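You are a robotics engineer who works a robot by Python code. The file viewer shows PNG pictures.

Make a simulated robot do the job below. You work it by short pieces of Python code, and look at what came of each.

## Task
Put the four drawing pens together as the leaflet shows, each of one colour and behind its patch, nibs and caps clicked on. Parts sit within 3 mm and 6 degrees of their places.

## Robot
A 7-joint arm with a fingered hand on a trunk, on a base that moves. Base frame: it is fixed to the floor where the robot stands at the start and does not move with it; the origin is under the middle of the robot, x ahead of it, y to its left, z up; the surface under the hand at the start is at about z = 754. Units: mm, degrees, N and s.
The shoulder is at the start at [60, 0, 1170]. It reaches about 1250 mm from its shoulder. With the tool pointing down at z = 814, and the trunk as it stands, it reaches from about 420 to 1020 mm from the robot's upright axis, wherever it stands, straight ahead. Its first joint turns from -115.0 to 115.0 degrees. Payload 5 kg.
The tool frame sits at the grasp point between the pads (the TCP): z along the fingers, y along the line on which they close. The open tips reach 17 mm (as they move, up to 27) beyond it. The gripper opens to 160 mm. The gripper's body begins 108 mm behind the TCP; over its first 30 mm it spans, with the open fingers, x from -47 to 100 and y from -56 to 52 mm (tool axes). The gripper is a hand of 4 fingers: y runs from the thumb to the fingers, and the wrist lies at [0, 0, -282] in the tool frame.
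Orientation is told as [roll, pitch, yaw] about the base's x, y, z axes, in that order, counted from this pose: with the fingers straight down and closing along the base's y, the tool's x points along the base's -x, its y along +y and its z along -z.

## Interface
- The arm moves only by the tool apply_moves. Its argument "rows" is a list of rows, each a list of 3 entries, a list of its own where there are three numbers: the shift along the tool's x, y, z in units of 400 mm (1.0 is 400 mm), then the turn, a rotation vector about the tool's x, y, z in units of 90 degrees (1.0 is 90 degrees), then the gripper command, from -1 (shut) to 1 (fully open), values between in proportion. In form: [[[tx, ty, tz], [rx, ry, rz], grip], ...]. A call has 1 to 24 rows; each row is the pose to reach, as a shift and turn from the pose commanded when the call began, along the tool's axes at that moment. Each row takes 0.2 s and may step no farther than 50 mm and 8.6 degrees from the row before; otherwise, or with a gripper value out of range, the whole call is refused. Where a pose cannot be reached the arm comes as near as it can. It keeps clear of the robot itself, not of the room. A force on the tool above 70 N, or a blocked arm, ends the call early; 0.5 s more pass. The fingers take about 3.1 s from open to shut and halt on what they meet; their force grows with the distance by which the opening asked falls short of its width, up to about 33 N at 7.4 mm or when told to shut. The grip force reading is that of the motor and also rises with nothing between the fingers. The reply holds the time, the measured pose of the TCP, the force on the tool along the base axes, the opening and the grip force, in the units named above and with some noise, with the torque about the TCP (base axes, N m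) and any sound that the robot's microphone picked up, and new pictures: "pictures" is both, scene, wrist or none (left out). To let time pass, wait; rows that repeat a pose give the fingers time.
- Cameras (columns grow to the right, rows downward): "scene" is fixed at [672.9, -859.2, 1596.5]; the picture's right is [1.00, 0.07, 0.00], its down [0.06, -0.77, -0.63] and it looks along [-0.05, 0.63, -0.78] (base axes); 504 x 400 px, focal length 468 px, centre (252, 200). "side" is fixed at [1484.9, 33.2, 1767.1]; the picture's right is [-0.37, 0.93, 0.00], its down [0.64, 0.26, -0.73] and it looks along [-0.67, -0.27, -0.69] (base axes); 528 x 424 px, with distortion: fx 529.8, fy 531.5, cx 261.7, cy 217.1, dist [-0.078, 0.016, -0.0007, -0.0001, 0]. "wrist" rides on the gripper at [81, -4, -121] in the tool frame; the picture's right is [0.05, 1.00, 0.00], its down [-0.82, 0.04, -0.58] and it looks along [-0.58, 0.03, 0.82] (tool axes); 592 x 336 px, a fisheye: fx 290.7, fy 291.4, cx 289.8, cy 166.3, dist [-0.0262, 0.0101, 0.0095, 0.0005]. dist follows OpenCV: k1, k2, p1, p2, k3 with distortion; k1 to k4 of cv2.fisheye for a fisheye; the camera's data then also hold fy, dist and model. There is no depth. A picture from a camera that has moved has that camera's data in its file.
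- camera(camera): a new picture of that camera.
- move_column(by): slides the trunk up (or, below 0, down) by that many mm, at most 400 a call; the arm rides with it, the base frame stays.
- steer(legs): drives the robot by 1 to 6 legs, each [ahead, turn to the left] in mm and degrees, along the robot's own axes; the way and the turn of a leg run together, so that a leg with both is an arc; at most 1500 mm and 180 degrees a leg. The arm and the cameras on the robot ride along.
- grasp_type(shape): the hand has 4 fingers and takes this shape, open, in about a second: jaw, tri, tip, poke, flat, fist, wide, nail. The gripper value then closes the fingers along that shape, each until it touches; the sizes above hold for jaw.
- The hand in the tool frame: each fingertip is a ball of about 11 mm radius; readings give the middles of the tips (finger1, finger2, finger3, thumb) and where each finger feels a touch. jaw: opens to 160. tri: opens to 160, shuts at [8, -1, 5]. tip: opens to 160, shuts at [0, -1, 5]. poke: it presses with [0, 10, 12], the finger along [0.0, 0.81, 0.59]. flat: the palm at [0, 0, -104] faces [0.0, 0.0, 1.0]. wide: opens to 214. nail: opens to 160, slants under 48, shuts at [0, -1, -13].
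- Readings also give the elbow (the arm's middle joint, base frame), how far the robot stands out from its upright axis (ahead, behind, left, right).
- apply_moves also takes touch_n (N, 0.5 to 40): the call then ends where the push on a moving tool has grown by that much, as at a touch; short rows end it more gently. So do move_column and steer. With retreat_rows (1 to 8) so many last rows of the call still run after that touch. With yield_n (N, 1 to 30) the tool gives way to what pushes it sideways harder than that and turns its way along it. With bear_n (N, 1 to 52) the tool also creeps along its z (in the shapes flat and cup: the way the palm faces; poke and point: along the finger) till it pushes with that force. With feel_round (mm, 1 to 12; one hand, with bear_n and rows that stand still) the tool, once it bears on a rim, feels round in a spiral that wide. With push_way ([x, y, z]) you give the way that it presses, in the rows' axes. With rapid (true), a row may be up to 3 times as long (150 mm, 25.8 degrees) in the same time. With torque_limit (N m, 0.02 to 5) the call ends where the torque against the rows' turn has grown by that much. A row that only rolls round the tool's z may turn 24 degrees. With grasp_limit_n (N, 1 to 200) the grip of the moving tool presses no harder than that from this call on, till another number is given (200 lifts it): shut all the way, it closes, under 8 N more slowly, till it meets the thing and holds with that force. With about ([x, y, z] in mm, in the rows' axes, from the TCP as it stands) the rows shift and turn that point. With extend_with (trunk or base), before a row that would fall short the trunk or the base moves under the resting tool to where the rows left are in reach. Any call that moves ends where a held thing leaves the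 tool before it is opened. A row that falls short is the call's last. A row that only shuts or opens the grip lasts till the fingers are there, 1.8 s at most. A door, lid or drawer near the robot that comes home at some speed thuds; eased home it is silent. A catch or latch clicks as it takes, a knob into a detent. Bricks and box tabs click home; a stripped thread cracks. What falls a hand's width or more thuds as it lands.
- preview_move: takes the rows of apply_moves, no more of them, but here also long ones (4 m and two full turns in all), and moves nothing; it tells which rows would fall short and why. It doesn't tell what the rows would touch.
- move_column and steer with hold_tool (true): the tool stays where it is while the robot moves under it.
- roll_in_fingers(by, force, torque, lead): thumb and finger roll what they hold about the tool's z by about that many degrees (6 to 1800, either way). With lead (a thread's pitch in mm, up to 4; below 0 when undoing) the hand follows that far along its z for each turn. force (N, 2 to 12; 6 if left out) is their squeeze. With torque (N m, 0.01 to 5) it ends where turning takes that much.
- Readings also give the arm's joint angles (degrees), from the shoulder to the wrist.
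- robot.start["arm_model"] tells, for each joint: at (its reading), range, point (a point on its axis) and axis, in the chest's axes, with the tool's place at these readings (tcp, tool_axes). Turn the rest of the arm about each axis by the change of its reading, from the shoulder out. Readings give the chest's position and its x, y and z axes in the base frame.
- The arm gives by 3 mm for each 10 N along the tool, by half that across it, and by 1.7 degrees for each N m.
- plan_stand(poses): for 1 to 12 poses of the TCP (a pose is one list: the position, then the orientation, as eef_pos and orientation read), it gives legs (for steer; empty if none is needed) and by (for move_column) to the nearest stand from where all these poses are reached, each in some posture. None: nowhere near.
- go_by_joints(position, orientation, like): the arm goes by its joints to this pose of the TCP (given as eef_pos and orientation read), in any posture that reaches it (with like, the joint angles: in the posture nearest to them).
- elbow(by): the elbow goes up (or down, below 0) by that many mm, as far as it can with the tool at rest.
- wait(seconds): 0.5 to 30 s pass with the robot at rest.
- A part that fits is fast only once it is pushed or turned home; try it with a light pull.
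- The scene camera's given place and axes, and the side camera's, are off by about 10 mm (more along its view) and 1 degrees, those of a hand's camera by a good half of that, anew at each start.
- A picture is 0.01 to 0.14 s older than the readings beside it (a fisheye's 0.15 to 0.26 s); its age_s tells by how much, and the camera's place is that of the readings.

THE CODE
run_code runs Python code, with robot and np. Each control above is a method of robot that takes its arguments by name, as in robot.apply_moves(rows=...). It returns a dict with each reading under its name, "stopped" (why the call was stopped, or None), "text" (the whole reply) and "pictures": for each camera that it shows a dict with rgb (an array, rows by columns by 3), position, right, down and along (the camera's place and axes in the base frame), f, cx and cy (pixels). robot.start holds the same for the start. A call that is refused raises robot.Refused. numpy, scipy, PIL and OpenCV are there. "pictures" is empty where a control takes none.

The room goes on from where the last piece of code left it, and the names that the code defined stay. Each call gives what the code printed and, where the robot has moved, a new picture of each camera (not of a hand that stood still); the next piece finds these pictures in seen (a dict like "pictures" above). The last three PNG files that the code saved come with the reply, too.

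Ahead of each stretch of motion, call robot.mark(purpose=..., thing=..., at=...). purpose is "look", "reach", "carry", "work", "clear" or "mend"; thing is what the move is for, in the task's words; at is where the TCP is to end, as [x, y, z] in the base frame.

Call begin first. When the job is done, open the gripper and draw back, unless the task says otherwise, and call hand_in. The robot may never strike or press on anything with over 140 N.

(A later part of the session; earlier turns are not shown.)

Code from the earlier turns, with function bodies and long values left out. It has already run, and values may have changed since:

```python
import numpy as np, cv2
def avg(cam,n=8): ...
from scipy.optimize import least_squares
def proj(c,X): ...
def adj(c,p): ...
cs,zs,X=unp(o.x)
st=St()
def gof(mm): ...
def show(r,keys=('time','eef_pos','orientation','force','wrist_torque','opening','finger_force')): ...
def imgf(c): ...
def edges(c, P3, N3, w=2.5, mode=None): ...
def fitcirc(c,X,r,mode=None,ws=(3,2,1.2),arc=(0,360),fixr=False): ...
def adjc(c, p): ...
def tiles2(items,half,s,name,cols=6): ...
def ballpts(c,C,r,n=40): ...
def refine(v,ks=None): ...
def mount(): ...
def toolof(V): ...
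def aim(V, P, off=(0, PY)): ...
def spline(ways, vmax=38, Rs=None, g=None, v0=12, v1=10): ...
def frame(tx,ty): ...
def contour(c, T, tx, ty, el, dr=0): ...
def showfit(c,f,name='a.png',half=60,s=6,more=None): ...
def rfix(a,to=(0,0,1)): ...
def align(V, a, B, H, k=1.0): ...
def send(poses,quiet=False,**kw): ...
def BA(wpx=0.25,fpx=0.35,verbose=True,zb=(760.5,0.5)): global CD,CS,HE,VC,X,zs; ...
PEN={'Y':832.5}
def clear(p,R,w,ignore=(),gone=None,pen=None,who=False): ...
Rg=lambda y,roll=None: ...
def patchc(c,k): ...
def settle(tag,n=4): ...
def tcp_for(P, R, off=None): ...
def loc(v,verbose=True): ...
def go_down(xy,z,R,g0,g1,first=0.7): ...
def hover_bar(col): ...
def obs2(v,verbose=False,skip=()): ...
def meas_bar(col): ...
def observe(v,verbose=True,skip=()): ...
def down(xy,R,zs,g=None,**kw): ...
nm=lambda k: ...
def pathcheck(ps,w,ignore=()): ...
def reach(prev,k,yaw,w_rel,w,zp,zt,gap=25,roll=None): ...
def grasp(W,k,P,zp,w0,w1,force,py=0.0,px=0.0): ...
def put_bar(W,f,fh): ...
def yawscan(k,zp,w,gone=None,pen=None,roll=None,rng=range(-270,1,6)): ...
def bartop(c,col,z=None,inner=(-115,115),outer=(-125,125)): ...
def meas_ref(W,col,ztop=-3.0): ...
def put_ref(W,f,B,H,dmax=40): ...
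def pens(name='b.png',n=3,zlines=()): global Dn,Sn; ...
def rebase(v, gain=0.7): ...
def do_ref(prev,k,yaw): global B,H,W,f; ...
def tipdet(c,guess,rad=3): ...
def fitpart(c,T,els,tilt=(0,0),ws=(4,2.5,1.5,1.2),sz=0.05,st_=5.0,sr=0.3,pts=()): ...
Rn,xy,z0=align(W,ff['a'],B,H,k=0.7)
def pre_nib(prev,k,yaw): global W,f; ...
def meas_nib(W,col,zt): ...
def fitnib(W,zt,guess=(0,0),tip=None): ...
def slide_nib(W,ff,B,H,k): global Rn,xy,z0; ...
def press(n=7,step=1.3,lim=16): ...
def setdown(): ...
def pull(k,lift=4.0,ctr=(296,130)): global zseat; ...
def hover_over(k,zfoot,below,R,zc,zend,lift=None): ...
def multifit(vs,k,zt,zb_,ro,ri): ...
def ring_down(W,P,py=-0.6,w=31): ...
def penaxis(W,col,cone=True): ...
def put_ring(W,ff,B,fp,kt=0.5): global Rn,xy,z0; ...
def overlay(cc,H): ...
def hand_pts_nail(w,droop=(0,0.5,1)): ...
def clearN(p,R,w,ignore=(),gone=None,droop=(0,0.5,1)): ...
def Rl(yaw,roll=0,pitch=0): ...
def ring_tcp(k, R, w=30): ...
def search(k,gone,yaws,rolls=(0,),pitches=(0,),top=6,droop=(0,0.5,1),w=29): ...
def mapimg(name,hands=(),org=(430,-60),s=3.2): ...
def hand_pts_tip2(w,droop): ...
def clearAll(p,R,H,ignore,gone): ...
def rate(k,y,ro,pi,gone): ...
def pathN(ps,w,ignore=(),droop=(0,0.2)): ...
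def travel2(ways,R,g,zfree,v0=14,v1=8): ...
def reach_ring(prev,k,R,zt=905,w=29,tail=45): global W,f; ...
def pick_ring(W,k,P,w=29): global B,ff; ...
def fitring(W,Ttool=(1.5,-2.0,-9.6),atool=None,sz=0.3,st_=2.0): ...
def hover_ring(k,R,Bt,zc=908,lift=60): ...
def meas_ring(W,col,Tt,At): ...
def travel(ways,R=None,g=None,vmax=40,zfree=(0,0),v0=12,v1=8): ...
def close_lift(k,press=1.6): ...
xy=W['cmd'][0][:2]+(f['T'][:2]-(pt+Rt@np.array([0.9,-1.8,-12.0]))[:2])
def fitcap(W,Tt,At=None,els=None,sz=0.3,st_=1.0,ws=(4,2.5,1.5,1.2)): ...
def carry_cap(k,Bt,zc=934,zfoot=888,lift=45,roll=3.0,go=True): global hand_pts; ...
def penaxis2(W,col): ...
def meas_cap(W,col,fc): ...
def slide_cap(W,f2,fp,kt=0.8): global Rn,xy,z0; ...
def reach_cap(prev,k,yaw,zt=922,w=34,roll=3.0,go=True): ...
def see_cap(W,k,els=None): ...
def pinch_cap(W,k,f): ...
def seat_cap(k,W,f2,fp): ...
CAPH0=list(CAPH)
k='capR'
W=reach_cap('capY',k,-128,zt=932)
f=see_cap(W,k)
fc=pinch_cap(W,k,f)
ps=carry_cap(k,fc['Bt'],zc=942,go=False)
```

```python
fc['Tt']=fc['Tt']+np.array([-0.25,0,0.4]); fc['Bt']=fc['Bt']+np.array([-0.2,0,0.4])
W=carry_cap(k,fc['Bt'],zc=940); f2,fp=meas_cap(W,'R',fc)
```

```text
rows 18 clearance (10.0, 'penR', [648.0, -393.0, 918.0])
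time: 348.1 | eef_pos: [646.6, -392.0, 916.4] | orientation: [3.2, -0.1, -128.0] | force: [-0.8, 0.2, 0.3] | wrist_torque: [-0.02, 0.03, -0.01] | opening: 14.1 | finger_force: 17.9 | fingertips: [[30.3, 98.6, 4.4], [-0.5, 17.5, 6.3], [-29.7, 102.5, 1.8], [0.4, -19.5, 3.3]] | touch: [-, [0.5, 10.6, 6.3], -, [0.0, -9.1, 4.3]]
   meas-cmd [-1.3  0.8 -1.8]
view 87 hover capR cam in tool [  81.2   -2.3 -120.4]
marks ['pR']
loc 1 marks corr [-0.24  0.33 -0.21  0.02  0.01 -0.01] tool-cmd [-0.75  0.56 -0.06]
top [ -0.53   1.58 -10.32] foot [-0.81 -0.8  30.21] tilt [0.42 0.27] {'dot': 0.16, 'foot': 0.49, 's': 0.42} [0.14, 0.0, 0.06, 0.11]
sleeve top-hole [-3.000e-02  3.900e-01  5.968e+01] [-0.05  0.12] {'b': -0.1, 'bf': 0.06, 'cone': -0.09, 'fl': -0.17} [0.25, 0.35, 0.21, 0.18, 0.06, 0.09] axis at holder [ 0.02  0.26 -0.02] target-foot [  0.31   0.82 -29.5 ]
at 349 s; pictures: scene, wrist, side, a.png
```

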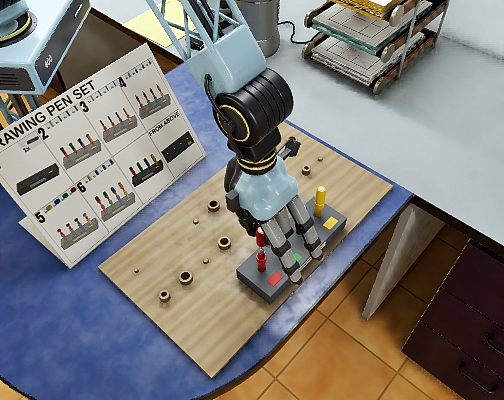

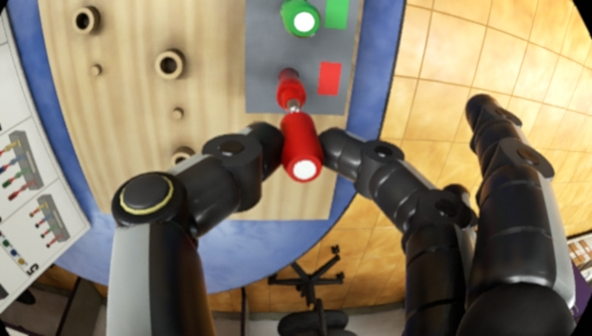

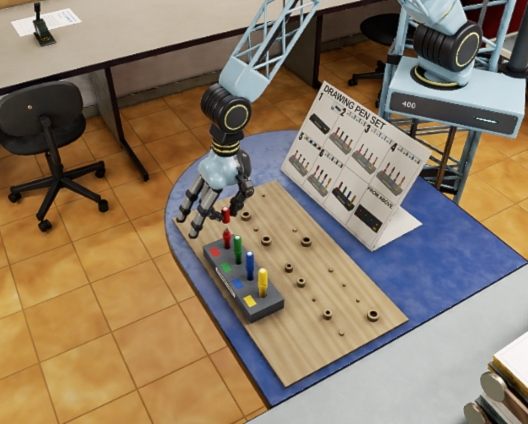

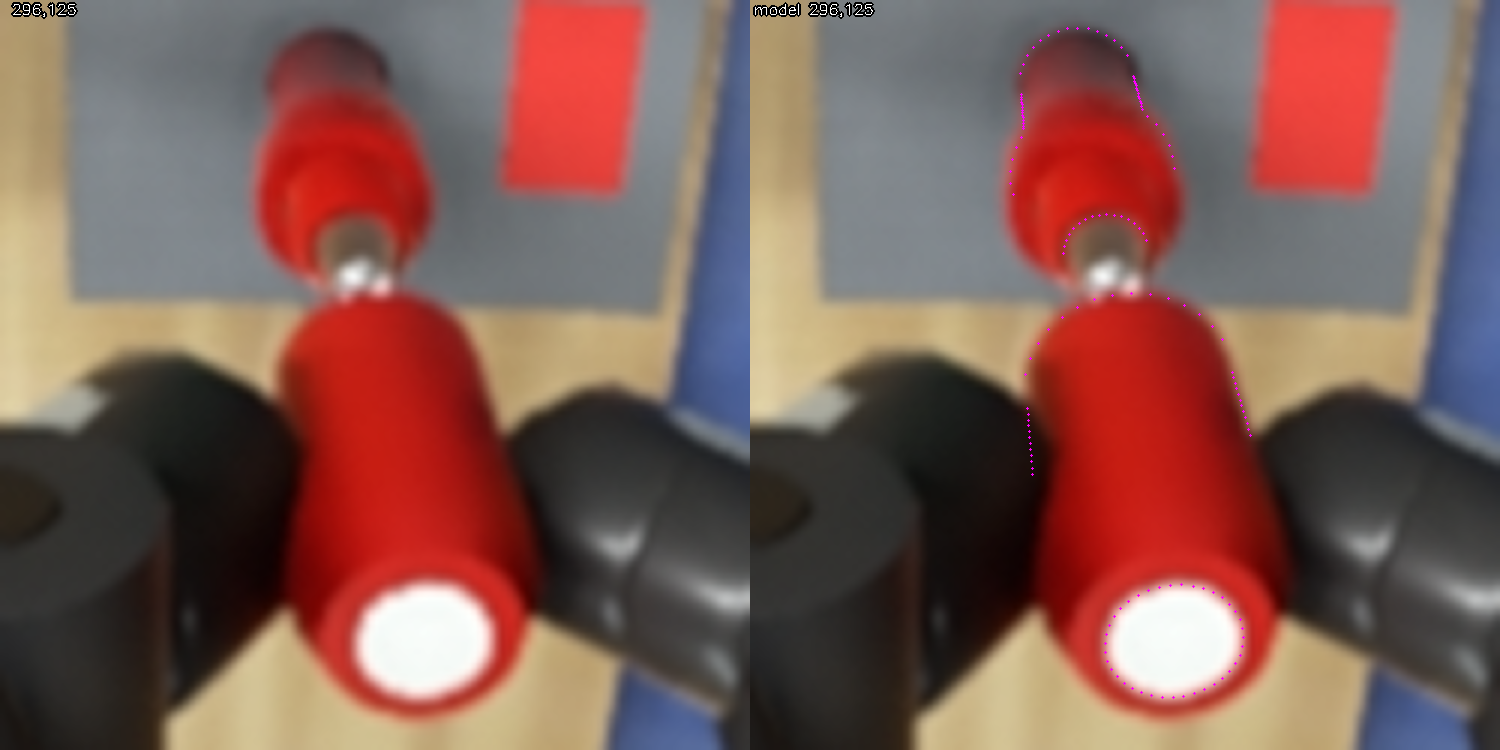

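```python
pt,Rt=toolof(W); f2['B']=f2['B']+0.35*Rt[:,0]; a_=f2['T']-f2['B']; f2['a']=a_/np.linalg.norm(a_)
sn=seat_cap(k,W,f2,fp)
```

```text
[   3.1   -0.  -128. ] [0.  0.6] 888.2591549242954
time: 352.0 | eef_pos: [648.4, -392.0, 871.9] | orientation: [3.3, 0.0, -128.0] | force: [0.4, -0.5, 4.6] | wrist_torque: [-0.03, 0.01, 0.01] | opening: 14.3 | finger_force: 18.2 | fingertips: [[30.3, 98.6, 4.4], [-0.5, 17.5, 6.3], [-29.7, 102.5, 1.8], [0.4, -19.5, 3.3]] | touch: [-, [0.4, 9.7, 6.4], -, [-0.7, -9.0, 4.2]]
   meas-cmd [0.4 0.2 1.6]
depth 16.359154924295467 18.0
view 88 slid capR cam in tool [  80.1   -4.3 -119.8]
time: 353.6 | eef_pos: [648.6, -392.7, 868.1] | orientation: [3.4, 0.0, -127.9] | force: [-1.4, -0.6, 16.7] | wrist_torque: [0.0, 0.0, 0.0] | opening: 15.3 | finger_force: 18.4 | fingertips: [[30.3, 98.6, 4.4], [-0.5, 17.5, 6.3], [-29.7, 102.5, 1.8], [-0.4, -17.9, 2.2]] | touch: [-, [0.5, 9.0, 4.6], -, [0.0, -8.6, 4.7]] | heard: snap
   meas-cmd [ 0.6 -0.5  5.6]
snap True depth 20.15915492429542
view 89 pressed capR cam in tool [  81.    -4.8 -121.9]
at 354 s; pictures: scene, wrist, side, a.png
```

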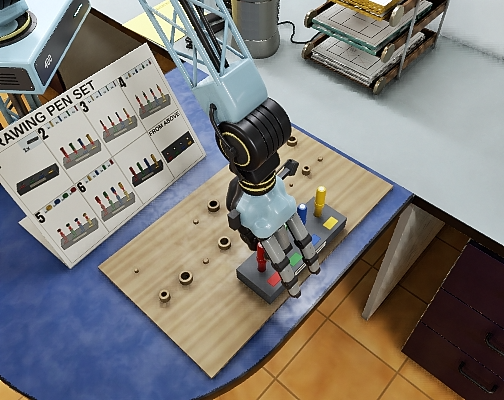

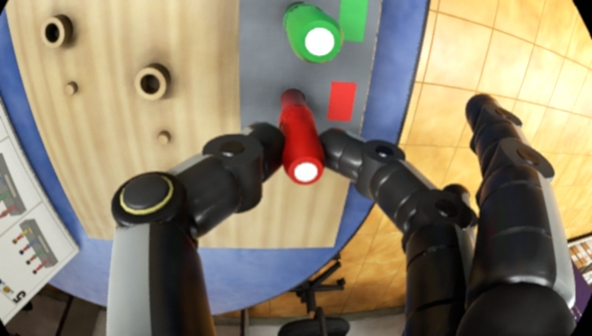

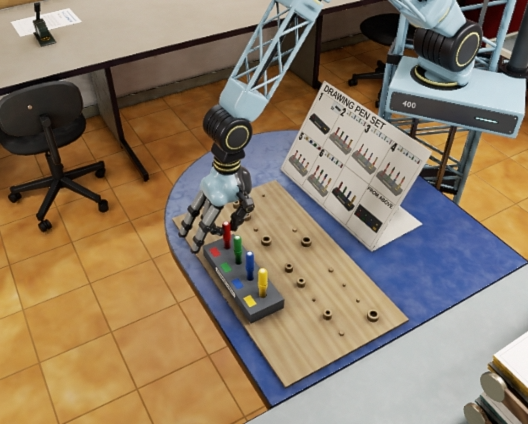

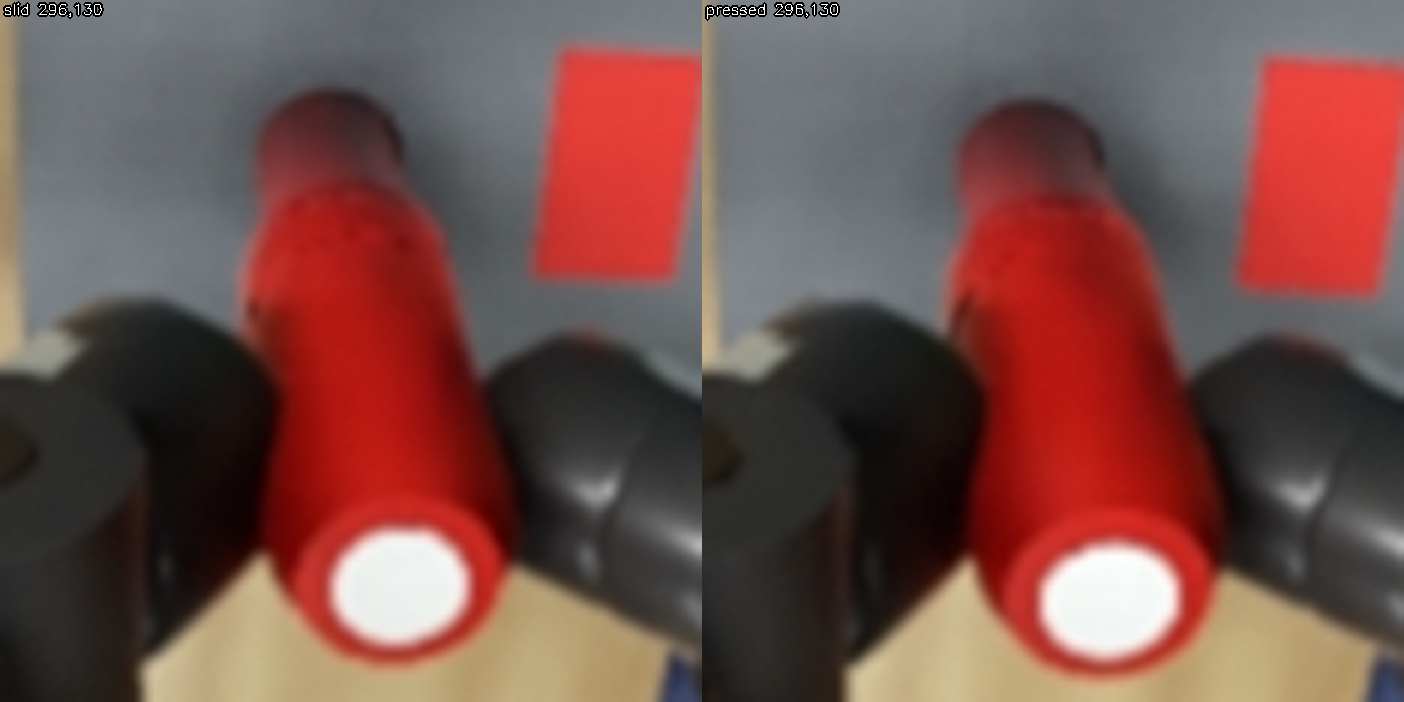

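```python
pull(k,lift=5.5); print(zseat)
```

```text
time: 354.5 | eef_pos: [646.6, -392.3, 873.3] | orientation: [3.2, -0.1, -128.0] | force: [0.0, -0.1, -0.6] | wrist_torque: [-0.04, -0.03, 0.01] | opening: 14.9 | finger_force: 17.8 | fingertips: [[30.3, 98.6, 4.4], [-0.5, 17.5, 6.3], [-29.7, 102.5, 1.8], [0.5, -18.4, 4.9]] | touch: [-, [-0.3, 10.0, 5.2], -, [-0.5, -8.6, 3.7]]
   meas-cmd [-1.4 -0.1 -2.4]
view 90 pull capR cam in tool [  80.7   -4.3 -121. ]
870.2091549242955
at 355 s; pictures: scene, wrist, side, a.png
```

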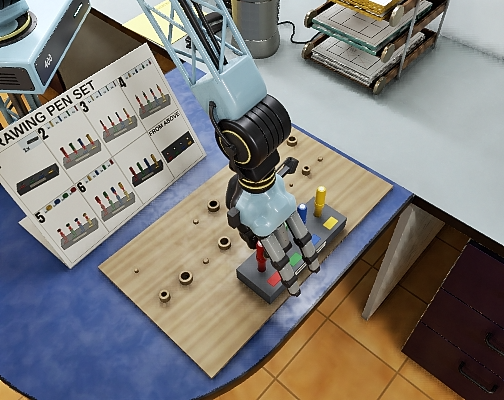

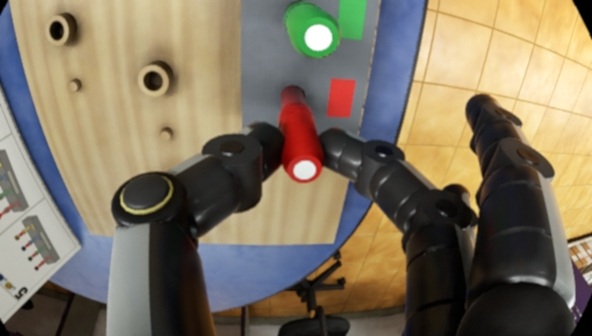

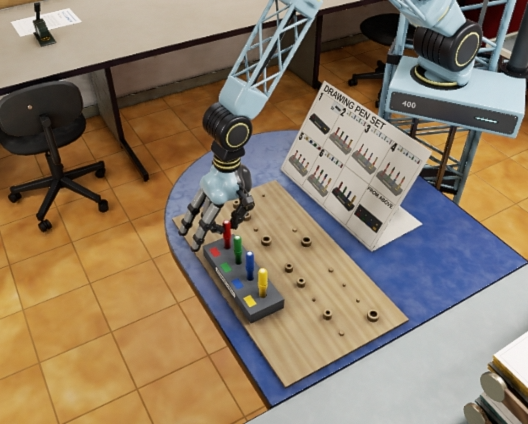

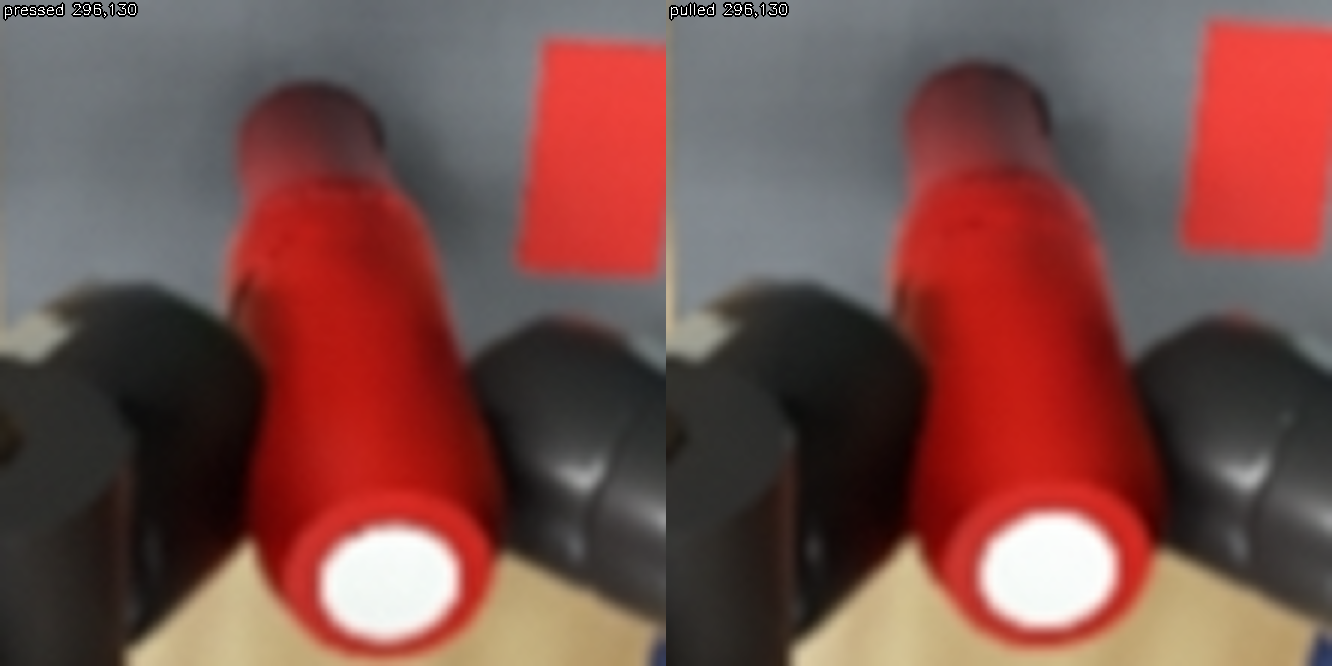

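```python
r=down(xy,Rn,[zseat+2.3,zseat+0.6]); PEN['R']=884
end=np.array([620.,-290.,1010.])
robot.mark(purpose='clear',thing='red cap',at=end.tolist())
p=st.p.copy(); R0=st.R.copy()
send([(p,R0,gof(34))],quiet=True)
first=[(p+[0,0,6],R0,gof(38)),(p+[0,0,19],R0,gof(46))]
st.p=first[-1][0]; st.g=first[-1][2]
ps=first+travel([[*p[:2],945],end],R0,1.0,vmax=22,v0=22)
st.p=p; st.g=gof(34)
d=min(clear(p_,R_,(g_+1)*80,who=True) for p_,R_,g_ in ps); print(len(ps),d); assert d[0]>4
r=send(ps)
V=settle('final',4); show(st.r)
```

```text
time: 355.8 | eef_pos: [648.0, -392.2, 870.1] | orientation: [3.2, -0.1, -128.0] | force: [-0.7, -0.9, 2.1] | wrist_torque: [-0.04, 0.01, 0.02] | opening: 15.0 | finger_force: 18.1 | fingertips: [[30.3, 98.6, 4.4], [-0.5, 17.5, 6.3], [-29.7, 102.5, 1.8], [0.5, -18.4, 4.9]] | touch: [-, [0.0, 9.9, 5.0], -, [0.0, -8.6, 3.9]]
   meas-cmd [ 0.   0.  -0.7]
11 (8.0, 'penR')
time: 360.3 | eef_pos: [618.3, -289.8, 1009.2] | orientation: [3.2, -0.2, -128.0] | force: [-0.5, 0.4, 0.0] | wrist_torque: [-0.01, 0.04, 0.02] | opening: 98.8 | finger_force: 0.1 | fingertips: [[30.0, 125.3, -14.2], [-0.3, 62.1, 5.1], [-30.0, 124.1, -15.4], [0.2, -62.6, 3.8]]
   meas-cmd [-1.7  0.2 -0.8]
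view 91 final cam in tool [ -53.7  -54.7 -122.9]
time: 360.9 | eef_pos: [618.5, -289.8, 1009.1] | orientation: [3.2, -0.1, -128.0] | force: [0.4, 0.5, -0.1] | mean force: [-0.42, 0.34, -0.19] | wrist_torque: [0.0, -0.03, 0.01] | opening: 142.3 | finger_force: 0.0 | fingertips: [[30.0, 125.3, -14.2], [-0.1, 86.6, 6.2], [-30.0, 124.1, -15.4], [-1.0, -85.0, 4.2]]
at 361 s; pictures: scene, wrist, side
```

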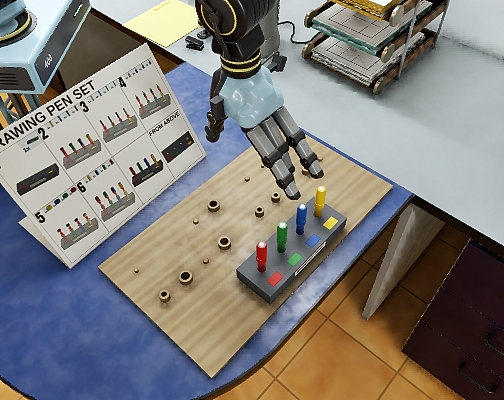

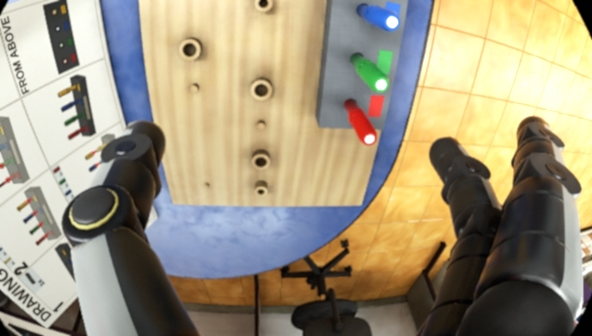

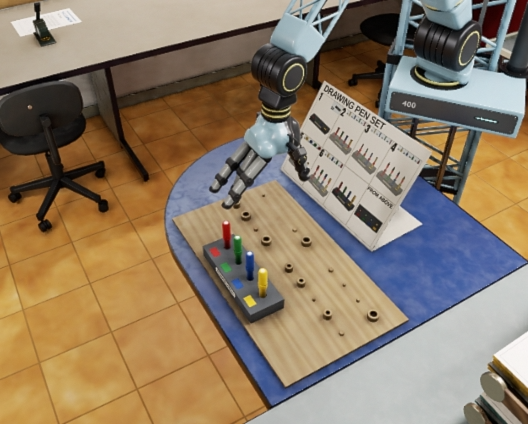

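```python
Sn=adj(avg('scene',5),CS); Dn=adj(avg('side',5),CD); it=[]
for cc in (Sn,Dn):
    for c_ in 'RGBY':
        it.append((cc,proj(cc,[*X['h'+c_][:2],842])[0],c_,np.vstack([proj(cc,[*X['h'+c_][:2],z]) for z in (798.3,834.3,842.8,883.4)])))
tiles2(it,22,8,'b.png',4)
Wn=avg('wrist',4)
from PIL import Image
a=Image.fromarray(Wn['rgb'][0:160,300:420].astype(np.uint8)).resize((720,960),Image.BICUBIC)
b=Image.fromarray(np.rot90(Wn['rgb'][0:160,10:130],-1).astype(np.uint8).copy()).resize((960,720),Image.BICUBIC)
im=Image.new('RGB',(1680,960)); im.paste(a,(0,0)); im.paste(b,(720,0)); im.save('a.png')
Image.fromarray(Sn['rgb'][30:310,0:400].astype(np.uint8)).resize((1400,980),Image.BICUBIC).save('c.png')
# triangulate the white dots
for c_ in 'RGBY':
    obs=[]
    for cc in (Sn,Dn):
        uv=proj(cc,[*X['h'+c_][:2],883.4])[0]; u0,v0=np.round(uv).astype(int); P=cc['rgb'][v0-3:v0+4,u0-3:u0+4].astype(float).min(2)
        w=np.clip(P-(P.max()*0.6+np.median(P)*0.4)*0.9,0,None); yy,xx=np.mgrid[-3:4,-3:4]; obs.append((cc,np.array([u0+(w*xx).sum()/w.sum(),v0+(w*yy).sum()/w.sum()])))
    s=least_squares(lambda P:np.concatenate([proj(cc,P)[0]-uv for cc,uv in obs]),[*X['h'+c_][:2],883.4]); print(c_,(s.x-[*X['h'+c_][:2],0]).round(1),s.fun.round(2))
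```

```text
R [-4.000e-01  7.000e-01  8.838e+02] [ 0.03  0.03  0.04 -0.03]
G [-8.000e-01 -5.000e-01  8.845e+02] [-0.01 -0.01 -0.01  0.01]
B [-6.000e-01 -7.000e-01  8.846e+02] [ 0.02  0.02  0.03 -0.02]
Y [ 1.000e-01 -1.100e+00  8.849e+02] [ 0.06  0.07  0.08 -0.06]
at 361 s; pictures: b.png, a.png, c.png
```

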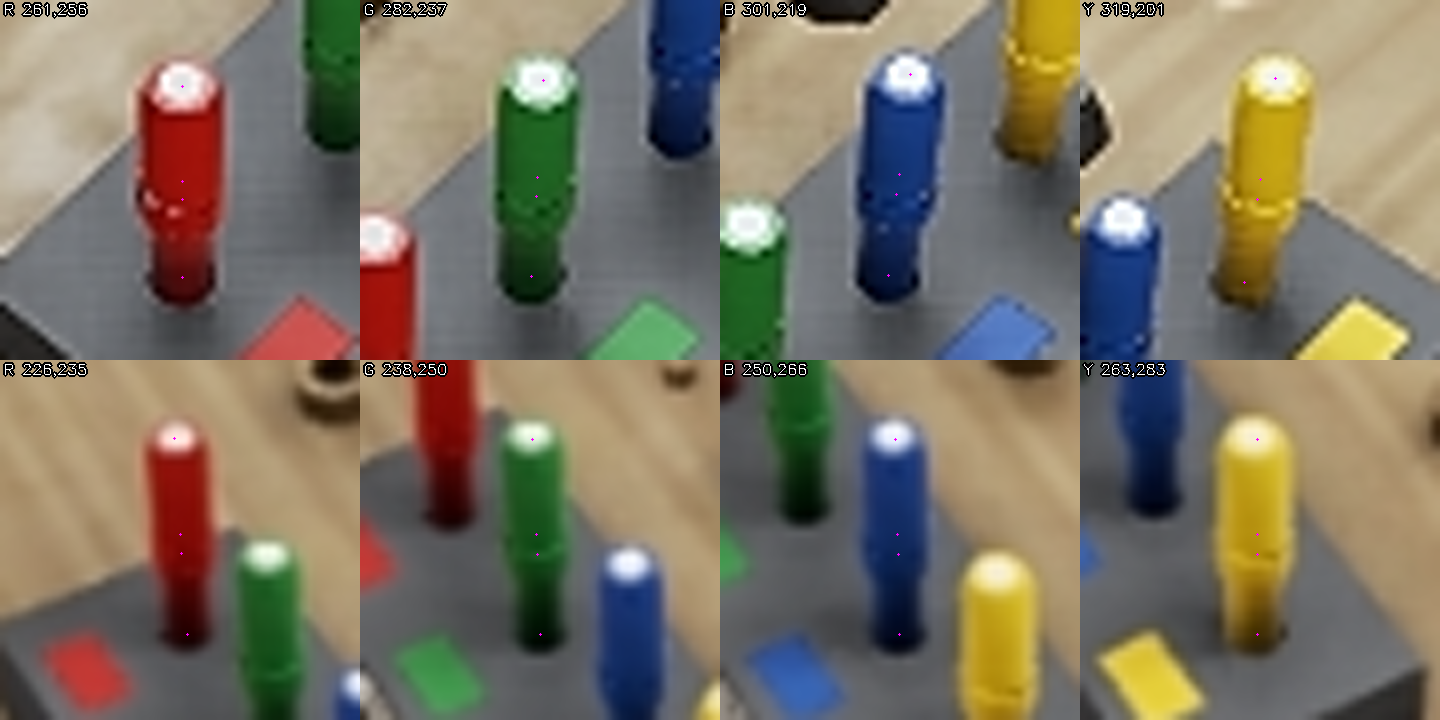

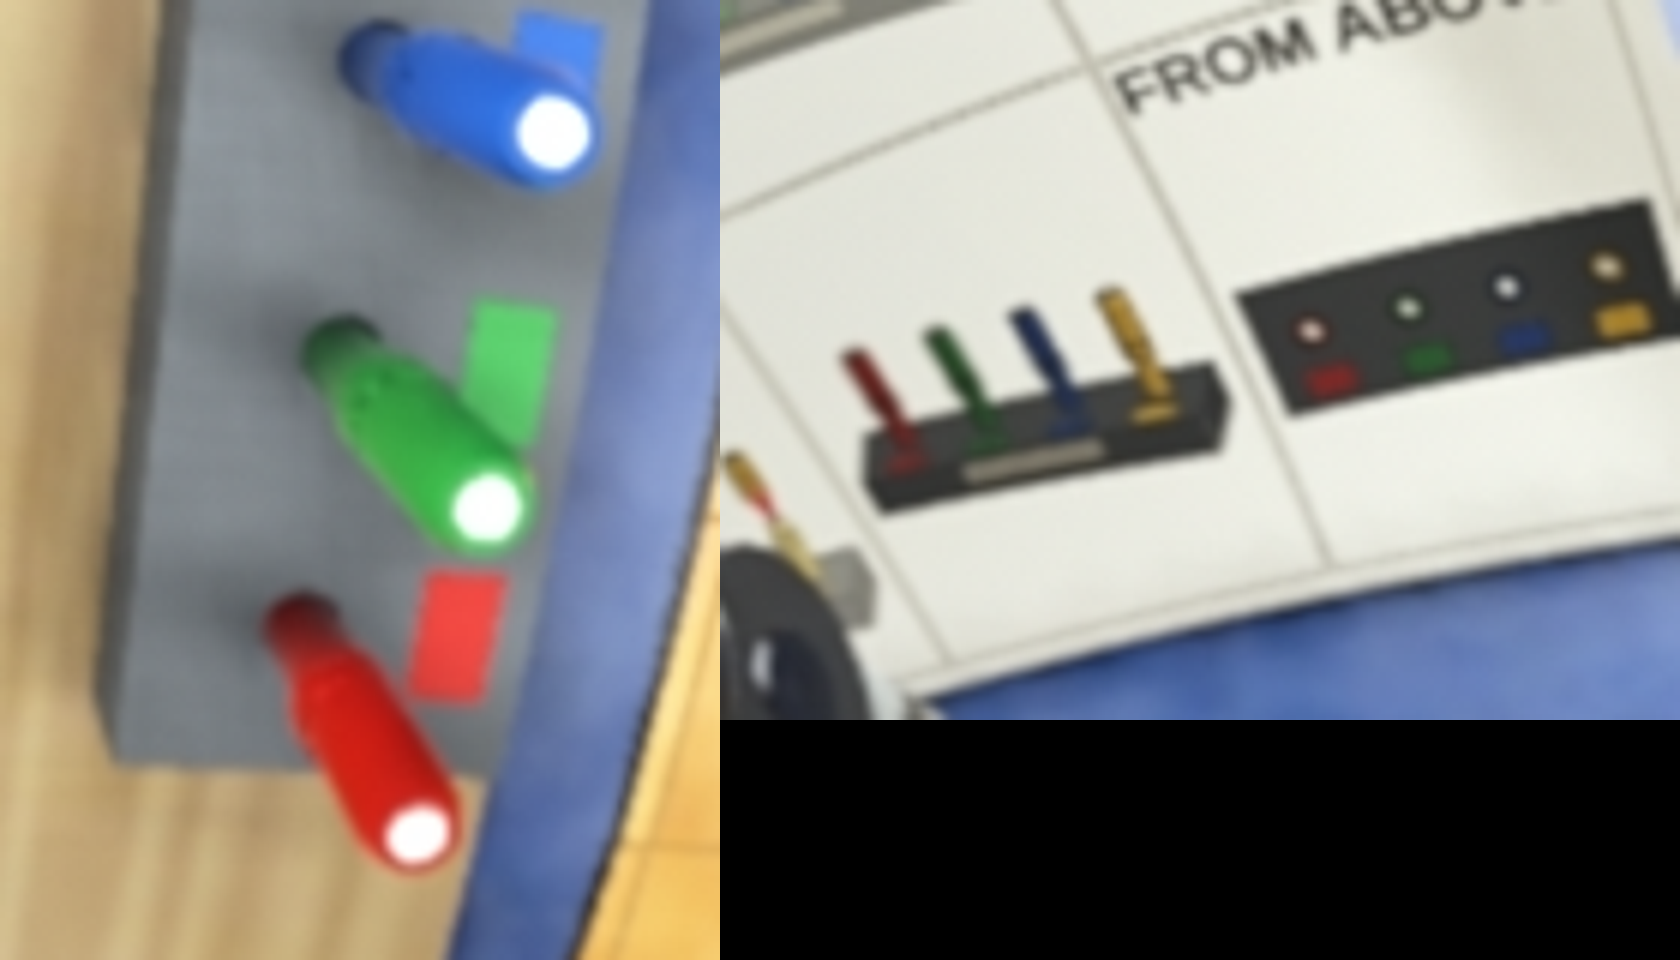

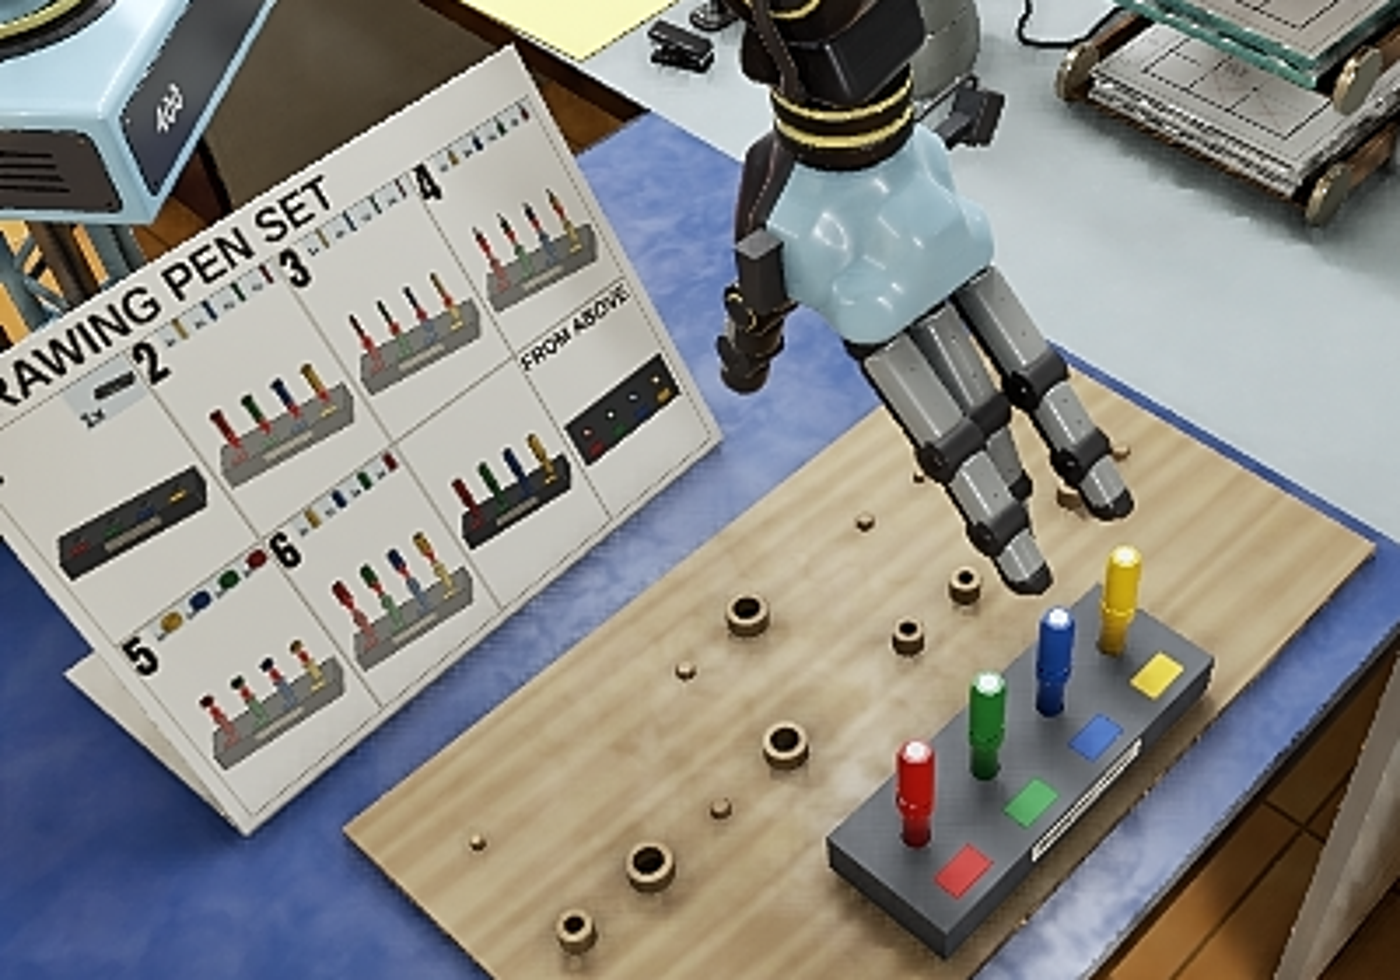

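Request:
hand_in()

```text
Handed in.
```

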